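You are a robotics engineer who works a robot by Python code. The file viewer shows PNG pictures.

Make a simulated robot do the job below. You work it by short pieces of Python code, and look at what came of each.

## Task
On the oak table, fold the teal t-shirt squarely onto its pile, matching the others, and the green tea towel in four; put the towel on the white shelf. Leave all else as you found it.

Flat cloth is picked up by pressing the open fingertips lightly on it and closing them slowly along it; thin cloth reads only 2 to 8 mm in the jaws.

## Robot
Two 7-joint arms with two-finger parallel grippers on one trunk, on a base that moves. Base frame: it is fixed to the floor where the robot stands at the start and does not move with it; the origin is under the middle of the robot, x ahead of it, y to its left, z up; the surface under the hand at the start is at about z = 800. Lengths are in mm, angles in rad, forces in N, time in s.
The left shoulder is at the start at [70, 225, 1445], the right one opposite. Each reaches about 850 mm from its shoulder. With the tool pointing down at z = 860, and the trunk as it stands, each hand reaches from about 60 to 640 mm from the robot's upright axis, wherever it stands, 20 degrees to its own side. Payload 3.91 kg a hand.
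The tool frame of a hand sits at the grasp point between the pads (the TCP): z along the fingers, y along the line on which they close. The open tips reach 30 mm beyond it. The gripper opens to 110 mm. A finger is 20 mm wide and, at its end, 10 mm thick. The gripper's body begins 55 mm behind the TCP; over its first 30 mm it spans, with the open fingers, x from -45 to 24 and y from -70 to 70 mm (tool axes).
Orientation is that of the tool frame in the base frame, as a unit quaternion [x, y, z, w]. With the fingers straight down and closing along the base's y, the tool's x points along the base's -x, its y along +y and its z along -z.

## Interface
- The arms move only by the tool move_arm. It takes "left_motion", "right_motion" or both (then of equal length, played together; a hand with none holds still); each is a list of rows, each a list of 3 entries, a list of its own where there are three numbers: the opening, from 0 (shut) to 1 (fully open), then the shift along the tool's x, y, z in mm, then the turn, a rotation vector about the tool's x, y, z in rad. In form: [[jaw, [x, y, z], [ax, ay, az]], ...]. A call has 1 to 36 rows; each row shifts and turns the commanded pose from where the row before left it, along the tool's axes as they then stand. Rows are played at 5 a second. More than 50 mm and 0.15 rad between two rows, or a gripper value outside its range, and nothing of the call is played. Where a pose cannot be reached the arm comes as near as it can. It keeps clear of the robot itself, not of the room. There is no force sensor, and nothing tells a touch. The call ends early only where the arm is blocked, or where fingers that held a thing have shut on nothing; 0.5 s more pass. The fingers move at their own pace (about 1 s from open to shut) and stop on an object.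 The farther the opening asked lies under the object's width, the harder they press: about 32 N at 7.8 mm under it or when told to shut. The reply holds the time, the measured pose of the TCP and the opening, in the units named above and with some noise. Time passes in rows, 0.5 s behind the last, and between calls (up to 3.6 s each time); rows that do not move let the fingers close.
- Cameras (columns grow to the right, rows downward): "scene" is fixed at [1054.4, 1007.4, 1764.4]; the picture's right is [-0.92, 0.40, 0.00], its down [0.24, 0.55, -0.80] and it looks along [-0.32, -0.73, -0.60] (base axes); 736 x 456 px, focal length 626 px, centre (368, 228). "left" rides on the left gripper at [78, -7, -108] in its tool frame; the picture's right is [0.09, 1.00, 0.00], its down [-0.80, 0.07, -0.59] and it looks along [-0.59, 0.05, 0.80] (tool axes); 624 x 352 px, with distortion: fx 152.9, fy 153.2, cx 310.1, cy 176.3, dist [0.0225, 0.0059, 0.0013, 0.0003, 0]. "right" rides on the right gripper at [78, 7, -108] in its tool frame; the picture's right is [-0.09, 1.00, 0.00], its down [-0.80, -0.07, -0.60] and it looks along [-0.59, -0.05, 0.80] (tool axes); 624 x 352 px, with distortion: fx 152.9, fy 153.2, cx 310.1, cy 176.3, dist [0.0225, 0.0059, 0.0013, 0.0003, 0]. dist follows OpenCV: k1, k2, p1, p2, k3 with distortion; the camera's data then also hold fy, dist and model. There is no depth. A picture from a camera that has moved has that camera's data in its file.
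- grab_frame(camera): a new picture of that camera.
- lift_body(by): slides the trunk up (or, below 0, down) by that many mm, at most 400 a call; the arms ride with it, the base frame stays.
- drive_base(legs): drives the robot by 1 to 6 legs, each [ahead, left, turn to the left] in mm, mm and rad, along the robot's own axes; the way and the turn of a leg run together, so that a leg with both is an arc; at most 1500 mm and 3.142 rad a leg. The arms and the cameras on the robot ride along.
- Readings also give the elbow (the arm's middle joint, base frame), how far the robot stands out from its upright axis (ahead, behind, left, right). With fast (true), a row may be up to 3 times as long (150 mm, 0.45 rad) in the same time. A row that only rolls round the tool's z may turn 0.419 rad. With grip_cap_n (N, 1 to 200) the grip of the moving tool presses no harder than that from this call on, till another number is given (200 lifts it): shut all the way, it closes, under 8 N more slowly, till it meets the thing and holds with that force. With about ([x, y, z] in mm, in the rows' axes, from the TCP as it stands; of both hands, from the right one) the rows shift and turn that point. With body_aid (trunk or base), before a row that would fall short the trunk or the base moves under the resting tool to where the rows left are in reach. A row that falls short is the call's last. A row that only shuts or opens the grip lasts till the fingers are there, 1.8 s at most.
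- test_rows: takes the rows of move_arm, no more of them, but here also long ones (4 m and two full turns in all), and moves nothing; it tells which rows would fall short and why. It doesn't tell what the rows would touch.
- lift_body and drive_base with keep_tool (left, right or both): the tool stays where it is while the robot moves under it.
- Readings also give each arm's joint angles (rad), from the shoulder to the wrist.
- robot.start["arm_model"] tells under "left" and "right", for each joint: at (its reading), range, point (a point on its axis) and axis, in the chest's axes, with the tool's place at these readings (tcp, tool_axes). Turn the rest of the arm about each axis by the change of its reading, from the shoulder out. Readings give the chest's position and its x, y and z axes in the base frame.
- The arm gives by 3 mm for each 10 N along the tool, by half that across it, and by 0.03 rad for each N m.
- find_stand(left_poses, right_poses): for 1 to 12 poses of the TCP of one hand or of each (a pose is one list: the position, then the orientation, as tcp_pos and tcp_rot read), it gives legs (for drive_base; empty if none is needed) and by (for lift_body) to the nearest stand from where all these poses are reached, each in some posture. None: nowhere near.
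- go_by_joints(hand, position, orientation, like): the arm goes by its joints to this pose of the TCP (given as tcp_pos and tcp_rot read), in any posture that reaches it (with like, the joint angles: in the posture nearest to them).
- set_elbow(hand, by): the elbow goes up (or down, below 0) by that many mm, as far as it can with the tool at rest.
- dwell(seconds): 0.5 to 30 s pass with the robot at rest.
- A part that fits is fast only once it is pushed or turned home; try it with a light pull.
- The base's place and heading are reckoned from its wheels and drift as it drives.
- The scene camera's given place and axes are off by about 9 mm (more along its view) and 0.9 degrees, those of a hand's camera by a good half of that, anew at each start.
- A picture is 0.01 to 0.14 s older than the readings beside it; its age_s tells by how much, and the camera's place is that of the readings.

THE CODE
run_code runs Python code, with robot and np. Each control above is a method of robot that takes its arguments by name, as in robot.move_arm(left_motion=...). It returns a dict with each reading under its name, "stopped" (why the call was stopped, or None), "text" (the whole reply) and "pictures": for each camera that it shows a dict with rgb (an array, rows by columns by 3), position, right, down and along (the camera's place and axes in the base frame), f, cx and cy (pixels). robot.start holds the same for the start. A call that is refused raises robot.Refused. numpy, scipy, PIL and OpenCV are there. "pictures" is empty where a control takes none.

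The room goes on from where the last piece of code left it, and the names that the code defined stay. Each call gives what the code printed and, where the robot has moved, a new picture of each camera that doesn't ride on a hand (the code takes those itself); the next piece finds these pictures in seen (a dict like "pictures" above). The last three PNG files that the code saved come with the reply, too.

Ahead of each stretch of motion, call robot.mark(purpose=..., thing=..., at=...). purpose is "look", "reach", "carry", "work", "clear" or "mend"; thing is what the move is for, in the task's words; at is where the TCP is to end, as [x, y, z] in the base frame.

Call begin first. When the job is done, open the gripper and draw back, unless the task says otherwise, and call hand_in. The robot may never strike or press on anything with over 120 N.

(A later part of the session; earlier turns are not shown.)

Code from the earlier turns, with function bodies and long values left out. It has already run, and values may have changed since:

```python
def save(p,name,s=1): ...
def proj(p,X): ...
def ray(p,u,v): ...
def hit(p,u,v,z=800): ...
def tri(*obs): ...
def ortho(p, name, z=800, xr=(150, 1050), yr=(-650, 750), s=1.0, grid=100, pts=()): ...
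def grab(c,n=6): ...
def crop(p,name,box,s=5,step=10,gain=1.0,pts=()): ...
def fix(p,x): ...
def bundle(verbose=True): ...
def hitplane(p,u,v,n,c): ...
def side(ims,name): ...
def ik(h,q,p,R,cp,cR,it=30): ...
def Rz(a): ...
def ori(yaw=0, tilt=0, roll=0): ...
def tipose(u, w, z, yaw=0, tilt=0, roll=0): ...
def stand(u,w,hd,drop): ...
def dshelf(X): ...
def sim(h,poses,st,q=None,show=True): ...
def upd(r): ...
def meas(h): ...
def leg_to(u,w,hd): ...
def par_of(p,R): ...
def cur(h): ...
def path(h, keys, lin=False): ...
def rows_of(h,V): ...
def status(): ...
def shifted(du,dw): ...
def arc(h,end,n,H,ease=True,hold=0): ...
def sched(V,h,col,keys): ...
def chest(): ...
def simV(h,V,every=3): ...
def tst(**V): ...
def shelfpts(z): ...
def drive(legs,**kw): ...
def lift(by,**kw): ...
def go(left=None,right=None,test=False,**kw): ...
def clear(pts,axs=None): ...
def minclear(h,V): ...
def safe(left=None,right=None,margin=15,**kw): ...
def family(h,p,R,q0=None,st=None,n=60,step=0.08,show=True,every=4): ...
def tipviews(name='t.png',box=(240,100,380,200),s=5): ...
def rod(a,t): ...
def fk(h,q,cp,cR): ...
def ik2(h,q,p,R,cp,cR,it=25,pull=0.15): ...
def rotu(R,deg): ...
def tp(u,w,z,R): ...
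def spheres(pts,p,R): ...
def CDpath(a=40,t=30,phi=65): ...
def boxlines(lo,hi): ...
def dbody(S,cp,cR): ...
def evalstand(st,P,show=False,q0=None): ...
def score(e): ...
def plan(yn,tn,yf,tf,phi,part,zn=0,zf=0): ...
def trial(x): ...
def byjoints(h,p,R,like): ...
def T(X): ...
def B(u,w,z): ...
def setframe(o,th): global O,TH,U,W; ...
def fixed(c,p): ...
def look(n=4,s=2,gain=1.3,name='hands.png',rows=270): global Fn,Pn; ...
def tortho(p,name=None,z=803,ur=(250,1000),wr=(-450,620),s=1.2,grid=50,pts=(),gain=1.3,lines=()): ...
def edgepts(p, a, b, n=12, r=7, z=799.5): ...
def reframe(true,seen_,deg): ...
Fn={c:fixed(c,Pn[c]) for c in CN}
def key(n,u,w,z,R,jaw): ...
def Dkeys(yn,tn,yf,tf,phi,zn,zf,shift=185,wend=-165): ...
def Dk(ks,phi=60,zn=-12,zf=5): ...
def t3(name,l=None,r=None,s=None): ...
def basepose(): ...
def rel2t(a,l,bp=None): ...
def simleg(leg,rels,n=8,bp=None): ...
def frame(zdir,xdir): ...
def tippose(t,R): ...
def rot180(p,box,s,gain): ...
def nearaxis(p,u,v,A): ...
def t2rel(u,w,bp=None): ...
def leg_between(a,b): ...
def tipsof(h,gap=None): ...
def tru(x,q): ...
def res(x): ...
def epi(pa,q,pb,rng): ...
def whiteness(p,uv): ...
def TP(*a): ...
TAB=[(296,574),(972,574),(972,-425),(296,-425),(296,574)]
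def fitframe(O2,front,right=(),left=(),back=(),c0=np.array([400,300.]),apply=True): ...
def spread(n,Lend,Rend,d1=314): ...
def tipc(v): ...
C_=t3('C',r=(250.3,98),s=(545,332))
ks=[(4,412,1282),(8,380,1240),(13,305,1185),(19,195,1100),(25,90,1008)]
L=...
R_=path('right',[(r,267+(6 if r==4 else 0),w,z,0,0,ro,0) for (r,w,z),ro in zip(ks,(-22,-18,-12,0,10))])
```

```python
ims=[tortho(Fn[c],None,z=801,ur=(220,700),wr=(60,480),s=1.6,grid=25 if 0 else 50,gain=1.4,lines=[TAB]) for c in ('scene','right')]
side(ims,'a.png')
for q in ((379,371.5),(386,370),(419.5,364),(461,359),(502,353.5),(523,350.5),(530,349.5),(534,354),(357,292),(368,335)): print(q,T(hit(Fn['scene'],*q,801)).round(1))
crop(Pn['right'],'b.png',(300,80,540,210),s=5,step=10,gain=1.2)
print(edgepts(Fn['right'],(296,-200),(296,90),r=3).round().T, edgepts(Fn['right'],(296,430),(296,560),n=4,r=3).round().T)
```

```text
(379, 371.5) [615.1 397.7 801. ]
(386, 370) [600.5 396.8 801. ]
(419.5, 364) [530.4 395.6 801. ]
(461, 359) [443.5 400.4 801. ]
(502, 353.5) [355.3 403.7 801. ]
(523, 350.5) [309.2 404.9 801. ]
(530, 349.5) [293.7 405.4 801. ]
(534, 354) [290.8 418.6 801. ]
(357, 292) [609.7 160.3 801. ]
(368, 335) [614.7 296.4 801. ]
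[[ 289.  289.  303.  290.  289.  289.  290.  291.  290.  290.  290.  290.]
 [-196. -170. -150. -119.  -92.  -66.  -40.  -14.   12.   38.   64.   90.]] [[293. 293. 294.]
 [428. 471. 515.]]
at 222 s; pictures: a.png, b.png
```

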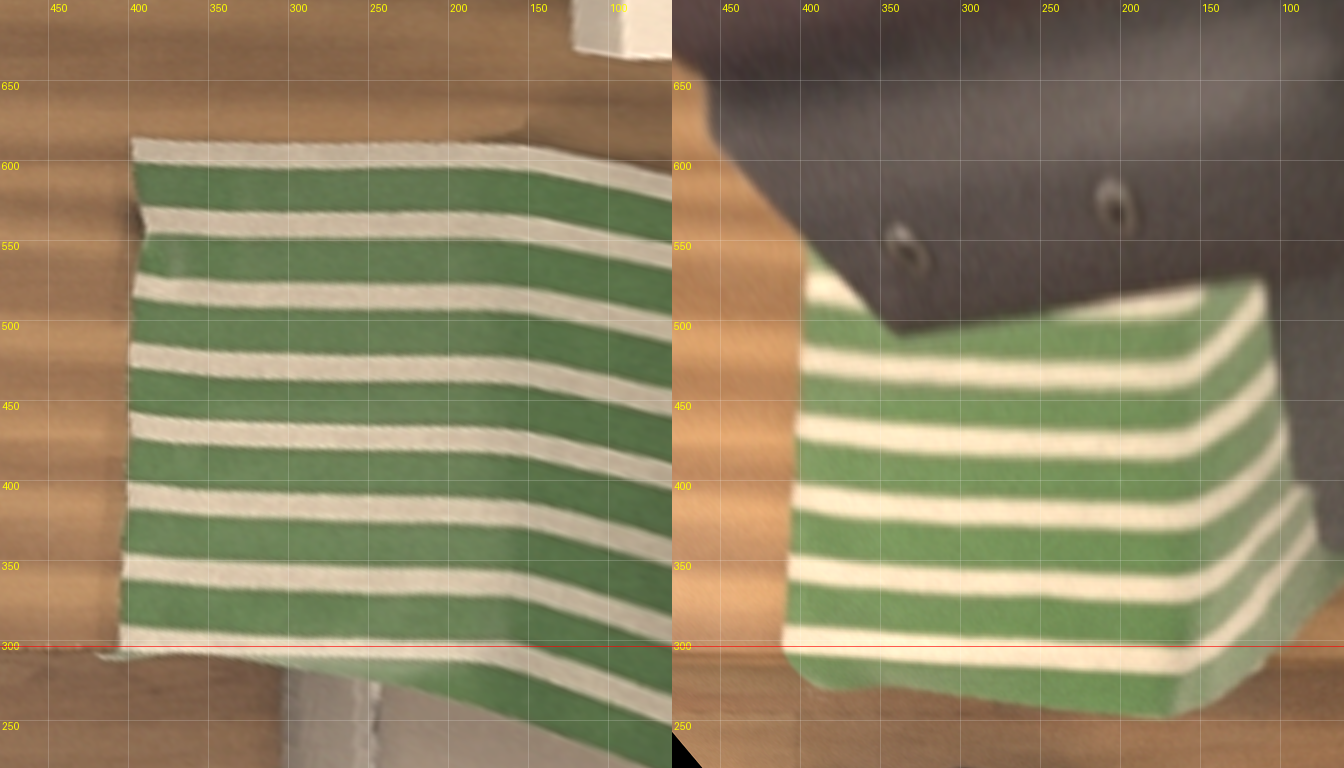

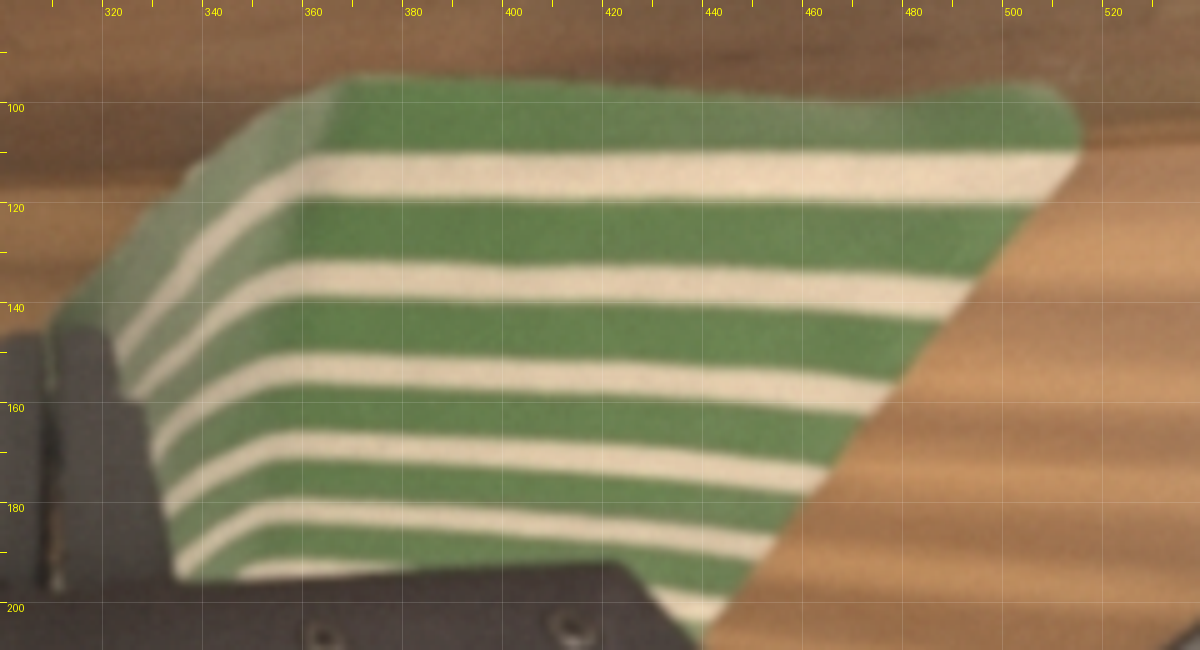

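```python
ks=[(4,160,1018),(9,262,988),(14,335,912),(18,364,842)]
L=path('left',[(r,u,w+dw,z+dz,y,t,0,0) for (r,w,z),u,dw,dz,y,t in zip(ks,(585,588,591,593),(0,2,4,5),(-5,-3,-3,-6),(-243,-252,-260,-265),(-44,-40,-35,-30))])
R_=path('right',[(r,u,w,z,0,0,ro,0) for (r,w,z),u,ro in zip(ks,(268,271,274,276),(10,12,14,15))])
print([round(np.linalg.norm(tipc(a)-tipc(b))) for a,b in zip(L,R_)])
simV('left',L,6); simV('right',R_,6)
robot.mark(purpose='work',thing='green tea towel',at=tipose(*R_[-1,:6])[0].tolist())
safe(L,R_)
look(2,gain=1.2)
crop(Pn['scene'],'a.png',(330,220,570,400),s=5,step=10,gain=1.5)
```

```text
[317, 317, 317, 317, 317, 317, 317, 317, 317, 317, 317, 317, 317, 317, 317, 317, 317, 317]
6 [ 586.  202. 1007. -246.  -43.    0.] q [ 1.58  0.55 -2.19  1.43 -0.29 -0.27 -1.13] err 0 0.00 elb [ 511.  620. 1396.] wr [ 526.  338. 1175.] shelf 126 wall 671
12 [ 590.  314.  944. -257.  -37.    0.] q [ 1.56  0.76 -2.36  1.52 -0.14 -0.08 -1.41] err 0 0.00 elb [ 520.  686. 1388.] wr [ 560.  443. 1125.] shelf 104 wall 778
18 [ 593.  369.  836. -265.  -30.    0.] q [ 1.34  0.66 -2.42  1.22 -0.04  0.11 -1.54] err 0 0.00 elb [ 510.  663. 1333.] wr [ 583.  479. 1032.] shelf 98 wall 818
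6 [ 269.  201. 1012.    0.    0.   11.] q [ 1.74  0.33 -2.13  1.81 -1.17 -0.1   2.27] err 0 0.00 elb [  67.  112. 1443.] wr [ 269.  241. 1228.] shelf 399 wall 479
12 [273. 311. 946.   0.   0.  13.] q [ 1.55  0.   -2.14  1.72 -1.2  -0.24  2.55] err 0 0.00 elb [ 143.  175. 1386.] wr [ 273.  361. 1161.] shelf 387 wall 542
18 [276. 364. 842.   0.   0.  15.] q [ 1.27 -0.23 -2.29  1.38 -1.11 -0.33  2.53] err 0 0.00 elb [ 169.  244. 1306.] wr [ 276.  421. 1055.] shelf 371 wall 611
every row is in reach {'left': array([ 96., 575.]), 'right': array([371., 460.])}
left 18 rows, max step 22.9 mm 0.039 rad
right 18 rows, max step 22.9 mm 0.009 rad
left cmd [593. 369. 836.  95. -30.   0.   0.] meas [593.6 368.4 836.4  94.9 -30.1  -0.1] open 1.8 q [ 1.23  0.74 -2.17  1.22 -0.19  0.08 -1.71] elb [ 504.  691. 1316.]
right cmd [276. 364. 842.  -0.  -0.  15.   0.] meas [275.4 364.1 842.2   0.    0.2  14.7] open 1.9 q [ 1.19 -0.15 -2.17  1.38 -1.18 -0.45  2.45] elb [ 148.  232. 1286.]
at 227 s; pictures: scene, hands.png, a.png
```

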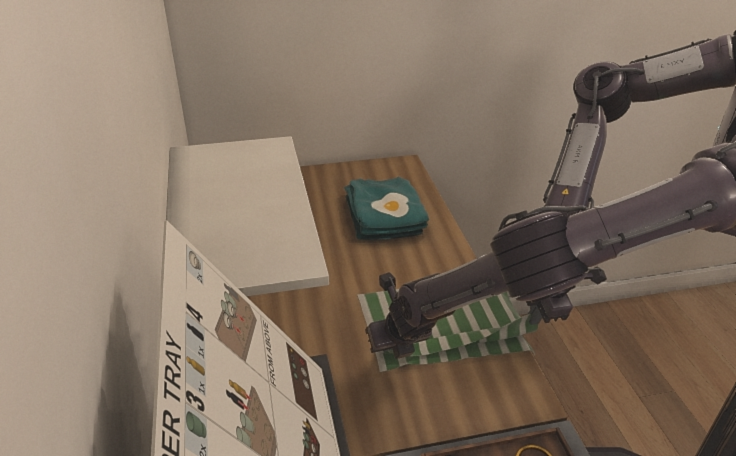

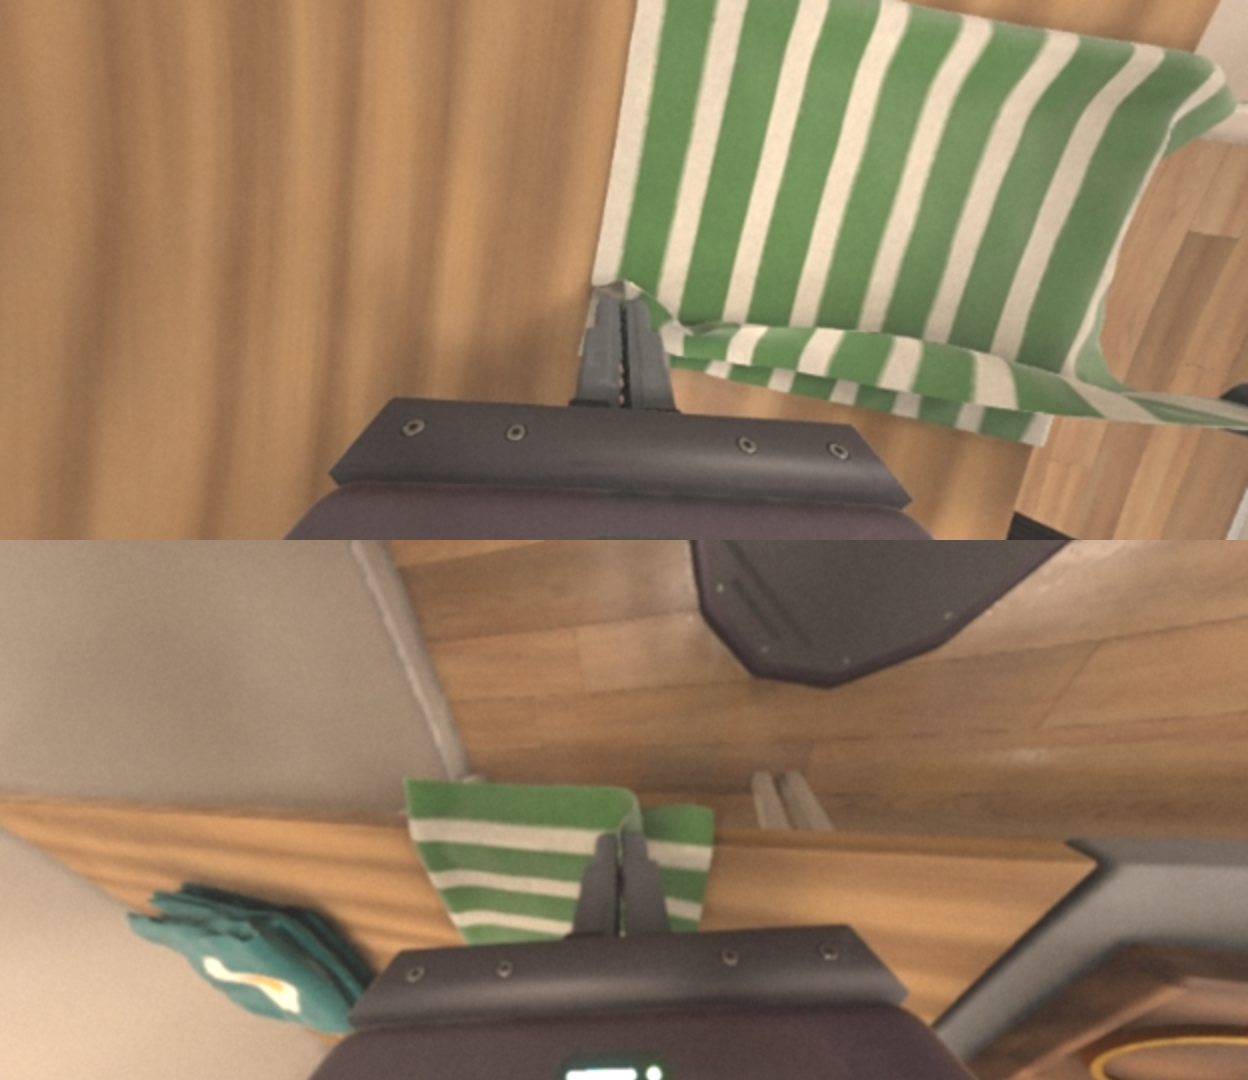

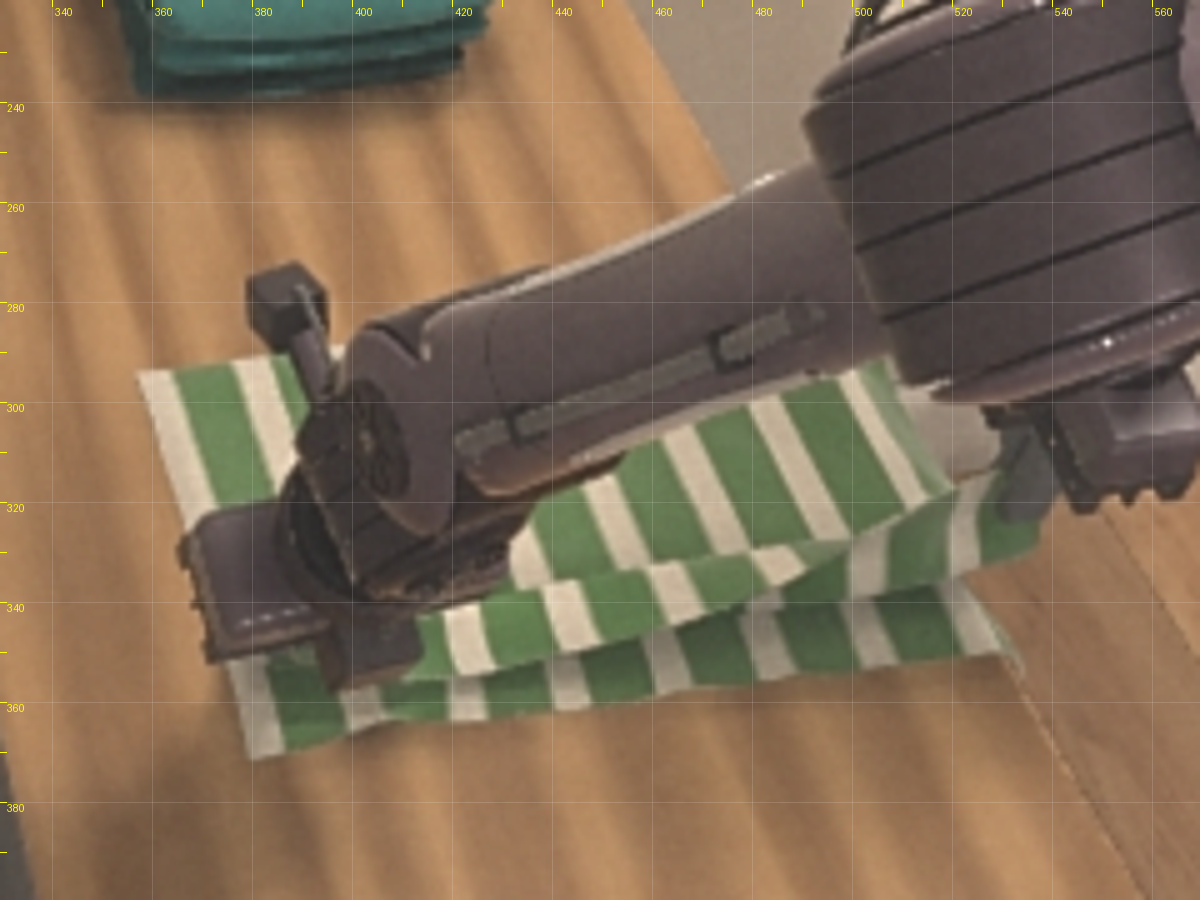

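```python
crop(Pn['left'],'a.png',(275,120,545,235),s=5,step=10,gain=1.3)
crop(Pn['scene'],'b.png',(400,295,550,375),s=9,step=10,gain=1.6)
crop(Pn['right'],'c.png',(190,105,370,205),s=7,step=10,gain=1.3)
```

```text
at 227 s; pictures: a.png, b.png, c.png
```

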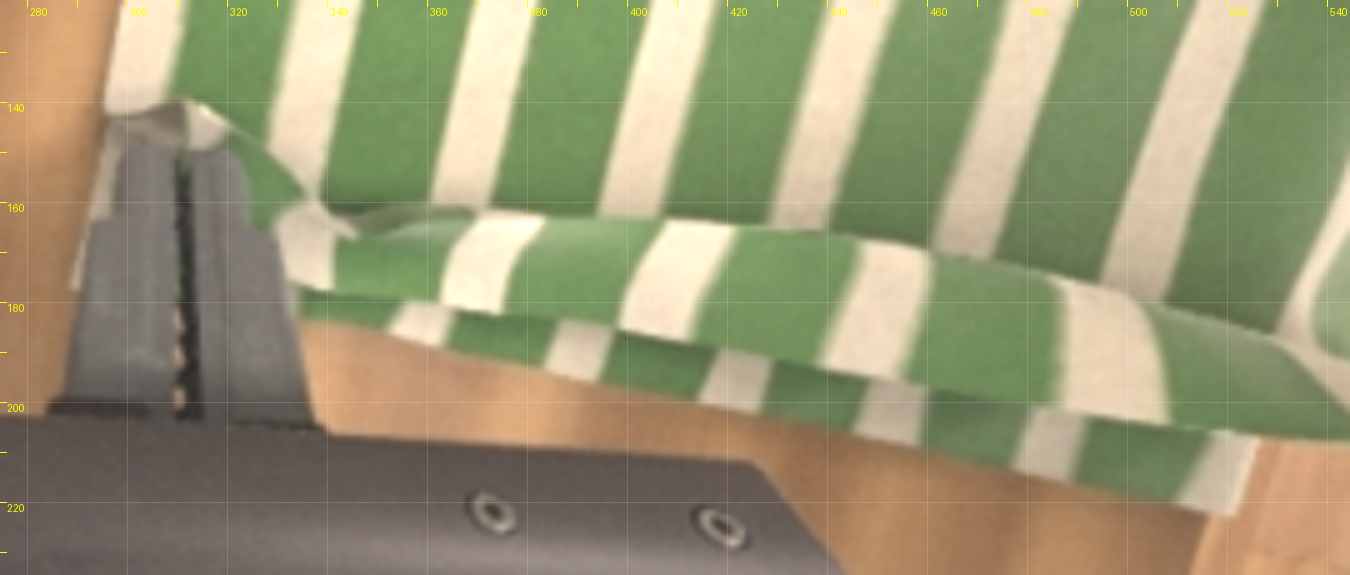

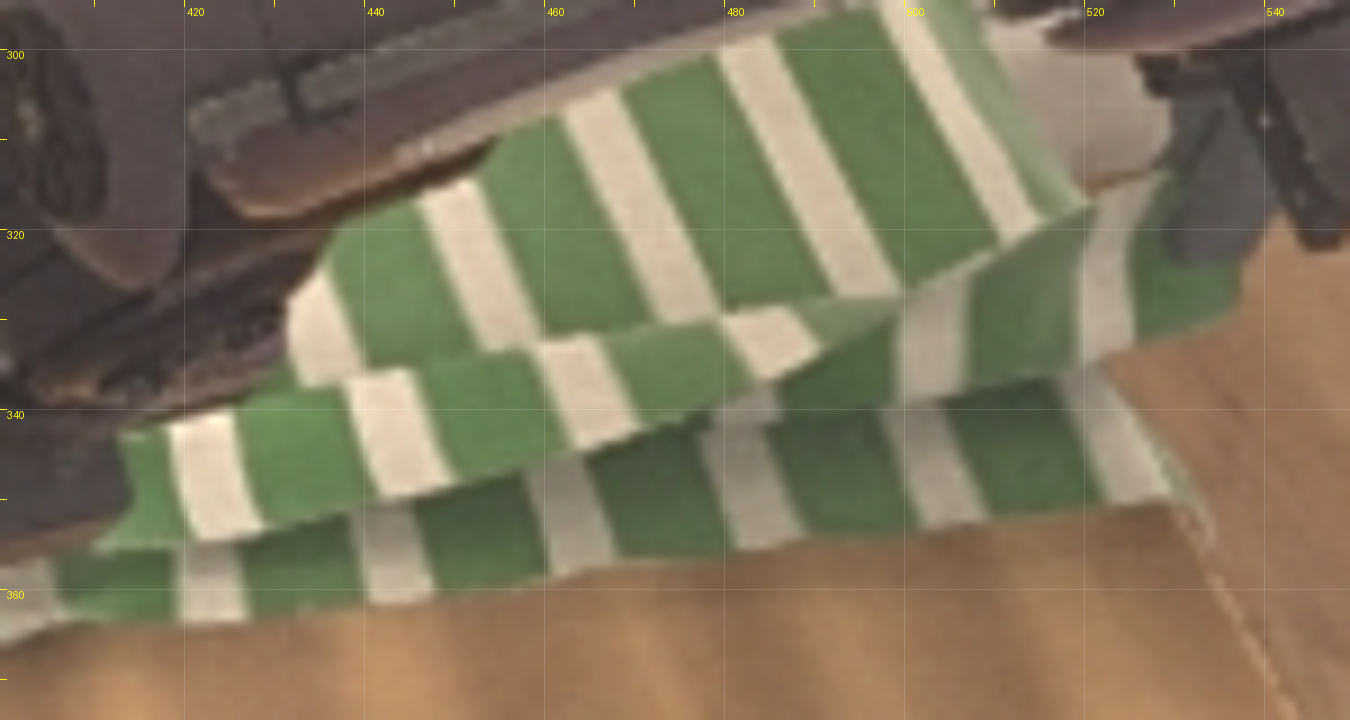

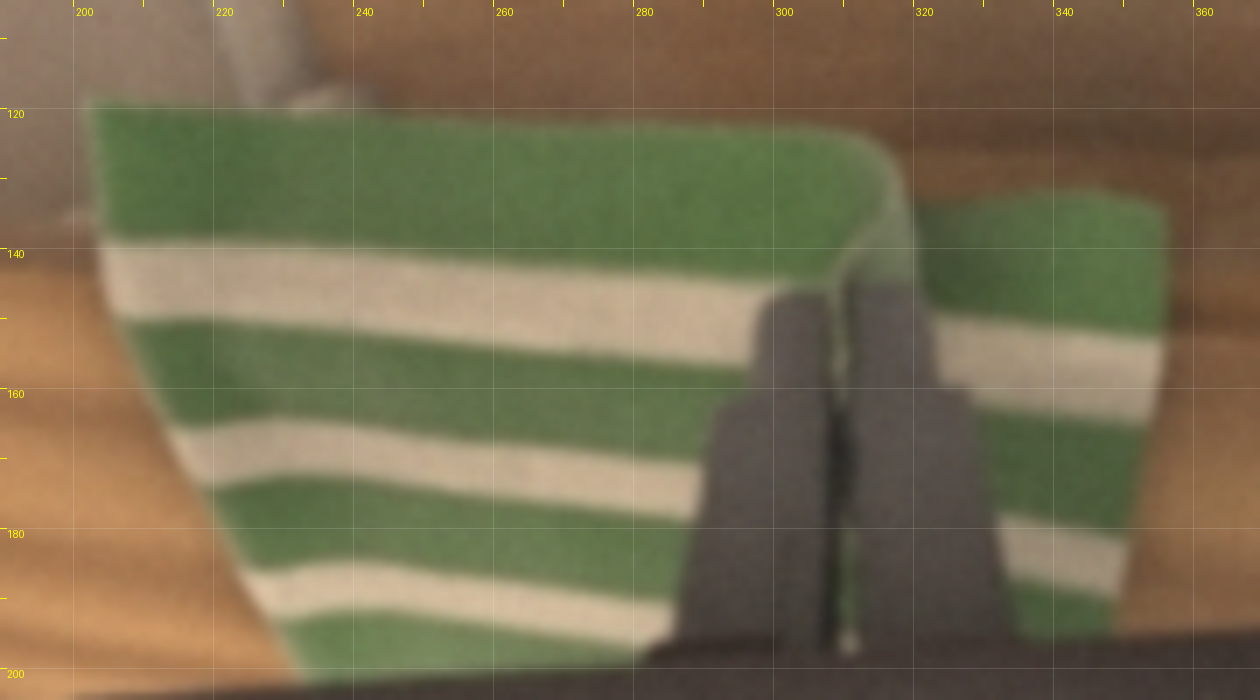

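```python
t3('hem2',l=(369,181),s=(425,354)); t3('hem3',l=(405,186.7),s=(446,349.3)); t3('hem4',l=(446.5,194.5),s=(467,343.5)); t3('hem5',l=(497.5,202.5),s=(486.5,335))
t3('ridge3',l=(414,164.5),s=(441.5,335.8)); t3('ridge4',l=(453,168.5),s=(462.5,332))
for q in ((288.5,177),(357.5,187.5),(389,195),(420.5,201),(452,207.5),(483,214.5),(515,221.5)): print('low hem',T(hit(Fn['left'],*q,801)).round(1))
for q in ((296.5,141),(316,5)): print('white edge',T(hit(Fn['left'],*q,803)).round(1))
print('crease far',T(hit(Fn['scene'],357,293.7,806)).round(1))
for q in ((355.5,153),(354,165),(351,183)): print('low hem R',T(hit(Fn['right'],*q,801)).round(1))
for q in ((204,139),(206.5,150),(215,166),(225,187),(202,118.5)): print('crease R',T(hit(Fn['right'],*q,808)).round(1))
for q in ((323,149.5),(296,145.5),(250,141),(215,139)): print('stripe7 R',T(hit(Fn['right'],*q,803)).round(1))
tortho(Fn['left'],'a.png',z=804,ur=(220,700),wr=(100,480),s=2,gain=1.3,lines=[TAB])
```

```text
hem2 [516.5 385.  815.9] [[-0.1, -0.0], [0.0, -0.1]]
hem3 [472.3 384.5 819.1] [[0.3, -0.0], [-0.1, 0.0]]
hem4 [428.2 385.3 827.4] [[0.1, -0.0], [-0.0, -0.0]]
hem5 [387.3 383.9 841.9] [[0.2, -0.0], [-0.0, 0.0]]
ridge3 [474.5 357.  829.5] [[1.3, -0.2], [-0.4, 0.4]]
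ridge4 [427.3 354.  827.4] [[1.5, -0.3], [-0.3, 0.5]]
low hem [615.3 397.4 801. ]
low hem [523. 397. 801.]
low hem [478.7 400.4 801. ]
low hem [434.3 401.7 801. ]
low hem [389.7 403.8 801. ]
low hem [346.1 406.5 801. ]
low hem [302.2 409.  801. ]
white edge [611.9 350.8 803. ]
white edge [612.6 201.5 803. ]
crease far [612.  171.2 806. ]
low hem R [293.3 409.5 801. ]
low hem R [310.9 409.3 801. ]
low hem R [341.6 407.8 801. ]
crease R [278.8 190.7 808. ]
crease R [297.3 183.9 808. ]
crease R [327.3 183.2 808. ]
crease R [374.9 179.5 808. ]
crease R [249.2 206.2 808. ]
stripe7 R [289.4 369.3 803. ]
stripe7 R [285.4 333.2 803. ]
stripe7 R [281.4 264.7 803. ]
stripe7 R [280.4 205.1 803. ]
at 227 s; pictures: a.png
```

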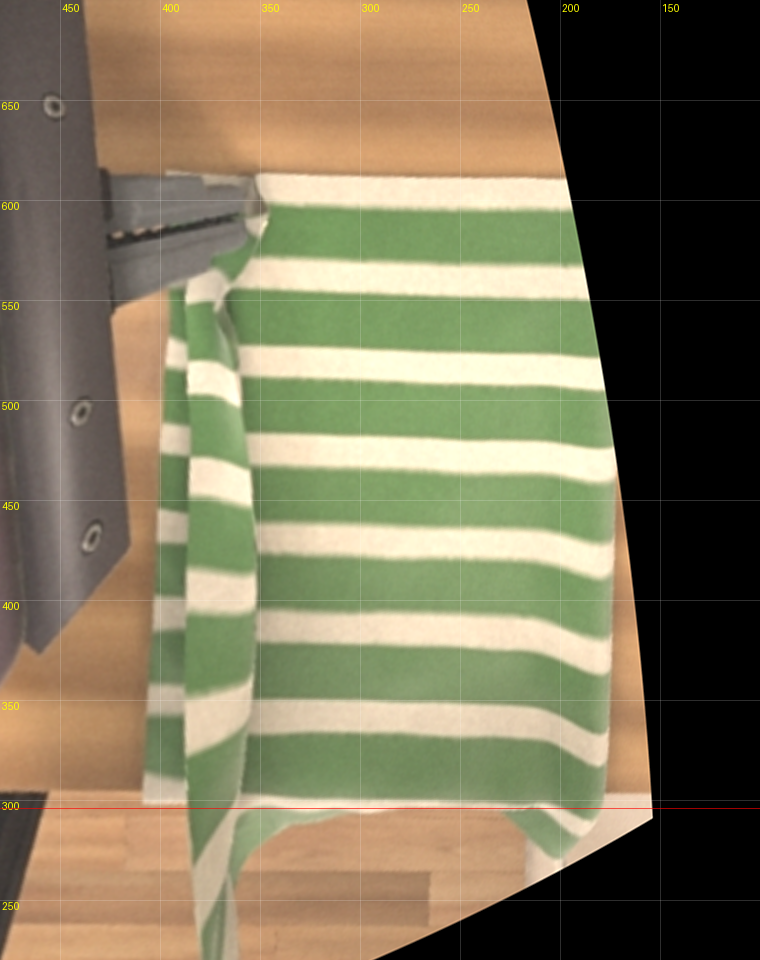

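```python
ks=[(4,325,905),(9,225,978)]
L=path('left',[(r,u,w+dw,z+dz,y,t,0,0) for (r,w,z),u,dw,dz,y,t in zip(ks,(591,588),(2,0),(-6,-6),(-261,-255),(-33,-38))])
R_=path('right',[(r,u,w,z,0,0,ro,0) for (r,w,z),u,ro in zip(ks,(274,271),(14,12))])
robot.mark(purpose='mend',thing='green tea towel',at=tipose(*R_[-1,:6])[0].tolist())
safe(L,R_)
look(2,gain=1.2)
crop(Pn['scene'],'a.png',(330,200,570,400),s=5,step=10,gain=1.5)
```

```text
every row is in reach {'left': array([ 94., 690.]), 'right': array([367., 485.])}
left 9 rows, max step 28.3 mm 0.030 rad
right 9 rows, max step 28.7 mm 0.008 rad
left cmd [588. 225. 972. 105. -38.   0.   0.] meas [588.5 223.8 972.3 104.9 -38.2   0.3] open 1.8 q [ 1.4   0.63 -1.98  1.35 -0.39 -0.14 -1.45] elb [ 509.  649. 1356.]
right cmd [271. 225. 978.  -0.  -0.  12.   0.] meas [270.3 224.5 979.    0.2   0.2  11.8] open 1.9 q [ 1.55  0.32 -2.01  1.76 -1.27 -0.27  2.27] elb [  70.  117. 1391.]
at 231 s; pictures: scene, hands.png, a.png
```

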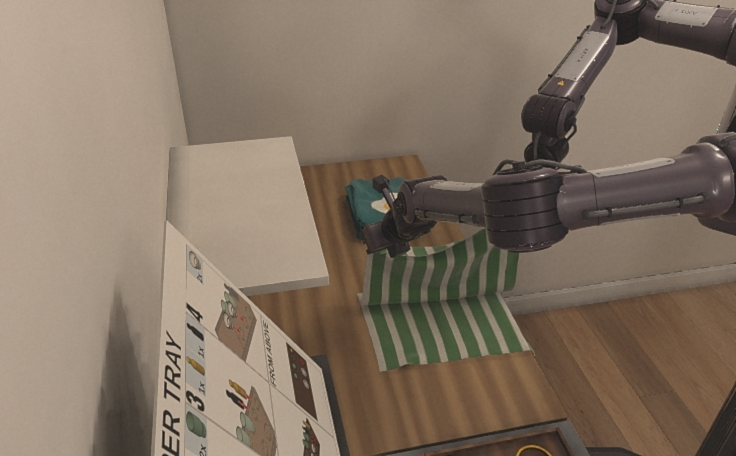

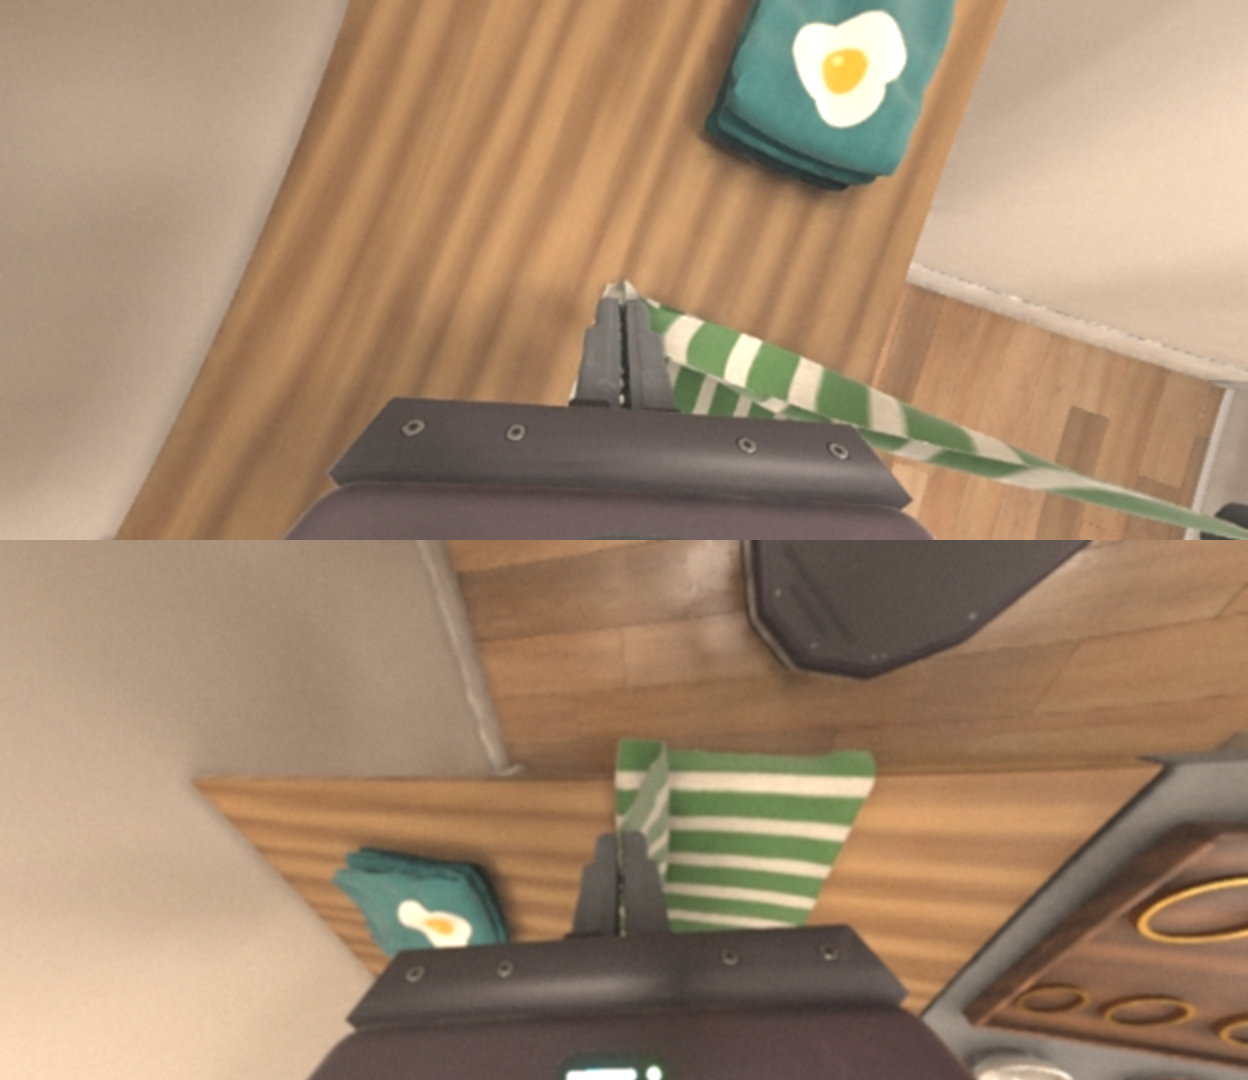

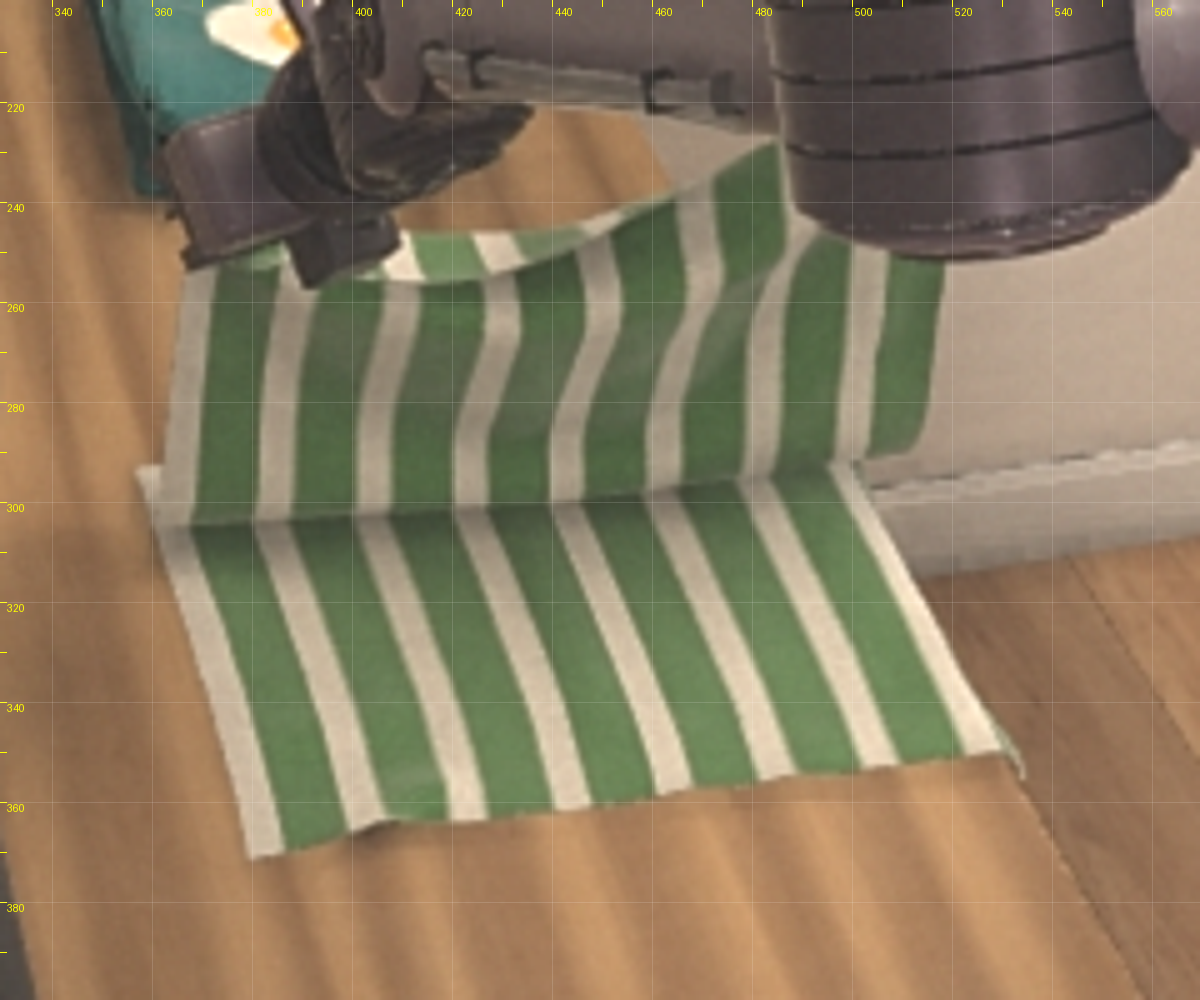

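```python
ks=[(4,170,1036),(7,128,1016),(10,152,1006),(14,248,974),(17,300,922)]
L=path('left',[(r,u,w+dw,z+dz,y,t,0,0) for (r,w,z),u,dw,dz,y,t in zip(ks,(586,585,586,588,590),(-8,-8,-8,-8,-6),(-7,-7,-7,-7,-6),(-252,-250,-251,-255,-260),(-40,-42,-41,-38,-35))])
R_=path('right',[(r,u,w,z,0,0,ro,0) for (r,w,z),u,ro in zip(ks,(269,268,269,271,273),(11,10,11,12,14))])
robot.mark(purpose='mend',thing='green tea towel',at=tipose(*R_[-1,:6])[0].tolist())
safe(L,R_)
look(2,gain=1.2)
crop(Pn['scene'],'a.png',(330,220,570,400),s=5,step=10,gain=1.5)
ims=[tortho(Fn[c],None,z=805,ur=(220,700),wr=(100,480),s=1.6,gain=1.3,lines=[[(620,171),(280,183)]]) for c in ('left','right')]
side(ims,'b.png')
```

```text
every row is in reach {'left': array([100., 591.]), 'right': array([377., 455.])}
left 17 rows, max step 29.2 mm 0.038 rad
right 17 rows, max step 29.6 mm 0.014 rad
left cmd [590. 294. 916. 100. -35.   0.   0.] meas [590.3 293.  916.1 100.3 -35.1   0. ] open 1.8 q [ 1.35  0.73 -2.07  1.37 -0.29 -0.05 -1.58] elb [ 511.  682. 1343.]
right cmd [273. 300. 922.  -0.  -0.  14.   0.] meas [273.1 301.1 922.7   0.    0.1  13.7] open 1.9 q [ 1.44  0.06 -2.09  1.66 -1.24 -0.34  2.46] elb [ 127.  168. 1353.]
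at 235 s; pictures: scene, hands.png, a.png, b.png
```

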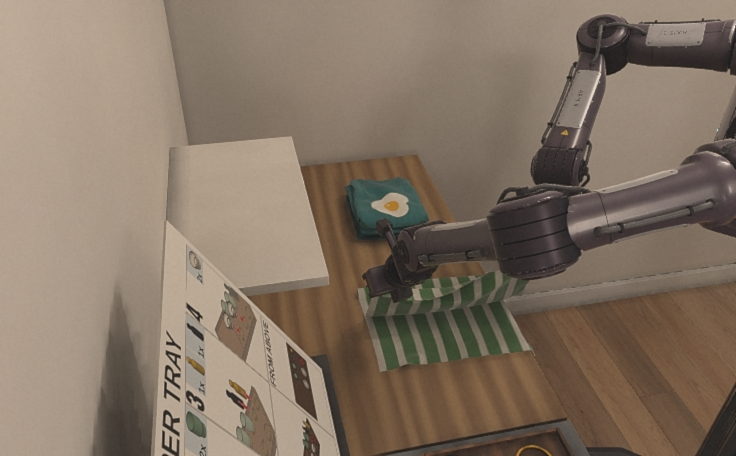

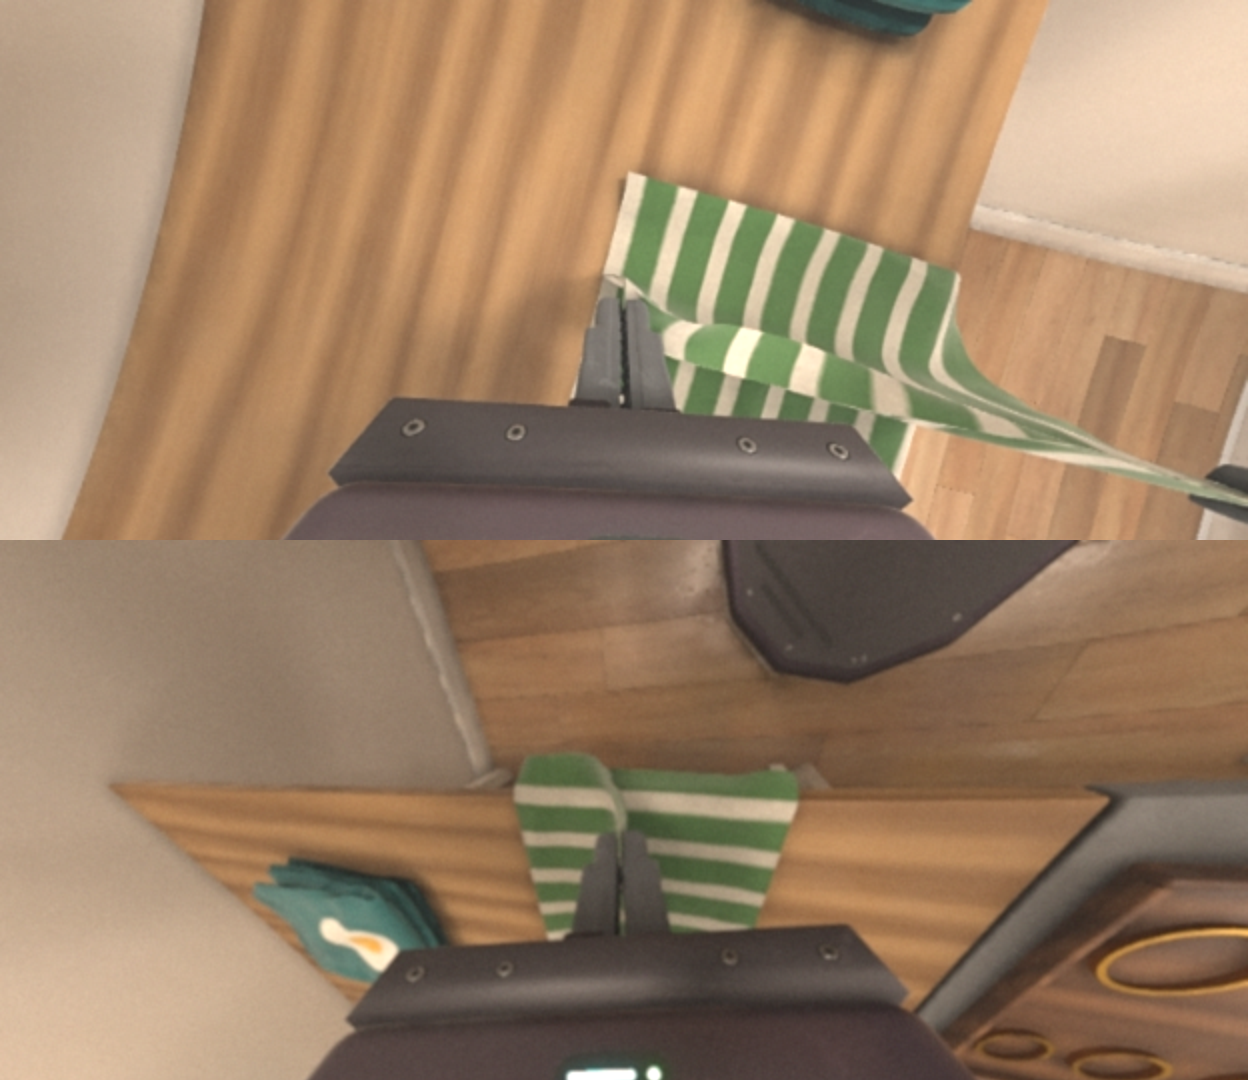

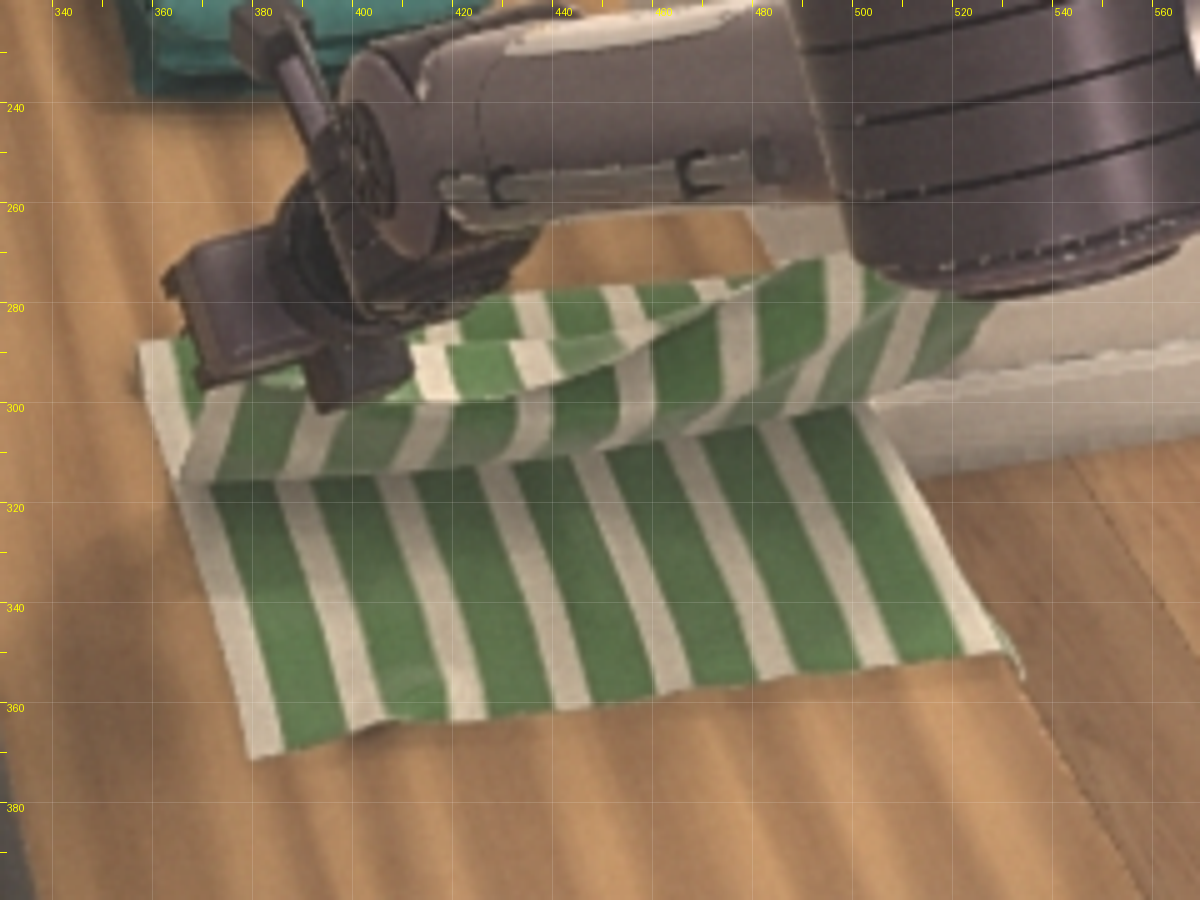

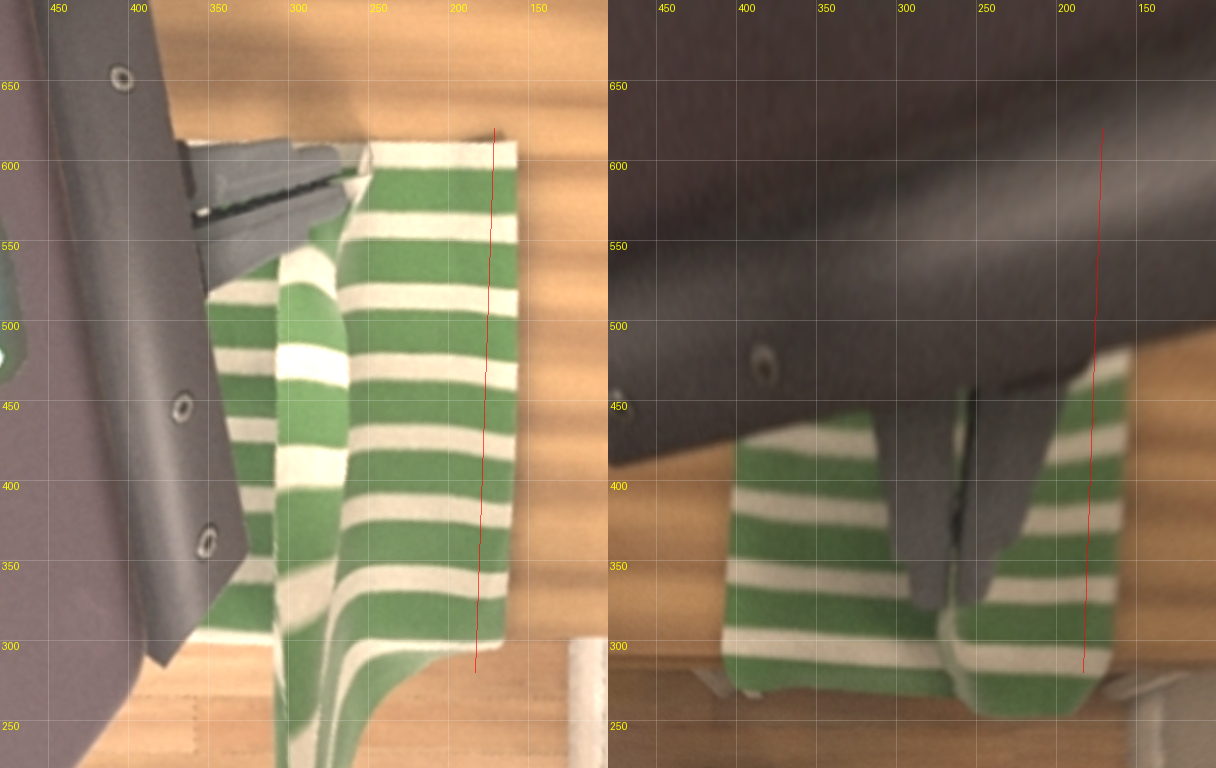

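```python
ks=[(3,345,885),(6,371,845),(9,379,823)]
L=path('left',[(r,u,w+dw,z+dz,y,t,0,0) for (r,w,z),u,dw,dz,y,t in zip(ks,(592,593,594),(-2,2,5),(-6,-7,-7),(-263,-266,-267),(-32,-27,-22))])
R_=path('right',[(r,u,w,z,0,0,ro,0) for (r,w,z),u,ro in zip(ks,(275,276,277),(15,16,17))])
robot.mark(purpose='work',thing='green tea towel',at=tipose(*R_[-1,:6])[0].tolist())
safe(L,R_)
look(2,gain=1.2)
crop(Pn['scene'],'a.png',(345,270,565,390),s=6,step=10,gain=1.5)
ims=[tortho(Fn[c],None,z=804,ur=(220,700),wr=(100,480),s=1.6,gain=1.3,lines=[[(620,162),(280,174)]]) for c in ('left','right')]
side(ims,'b.png')
```

```text
every row is in reach {'left': array([ 91., 771.]), 'right': array([365., 549.])}
left 9 rows, max step 21.8 mm 0.036 rad
right 9 rows, max step 21.2 mm 0.006 rad
left cmd [594. 384. 816.  93. -22.   0.   0.] meas [594.3 383.5 816.3  93.1 -22.    0.3] open 1.8 q [ 1.2   0.66 -2.14  1.13 -0.35  0.1  -1.74] elb [ 500.  671. 1308.]
right cmd [277. 379. 823.  -0.  -0.  17.   0.] meas [276.5 379.3 823.7  -0.1   0.3  17.1] open 1.9 q [ 1.08 -0.2  -2.14  1.26 -1.22 -0.54  2.42] elb [ 146.  255. 1260.]
at 238 s; pictures: scene, hands.png, a.png, b.png
```

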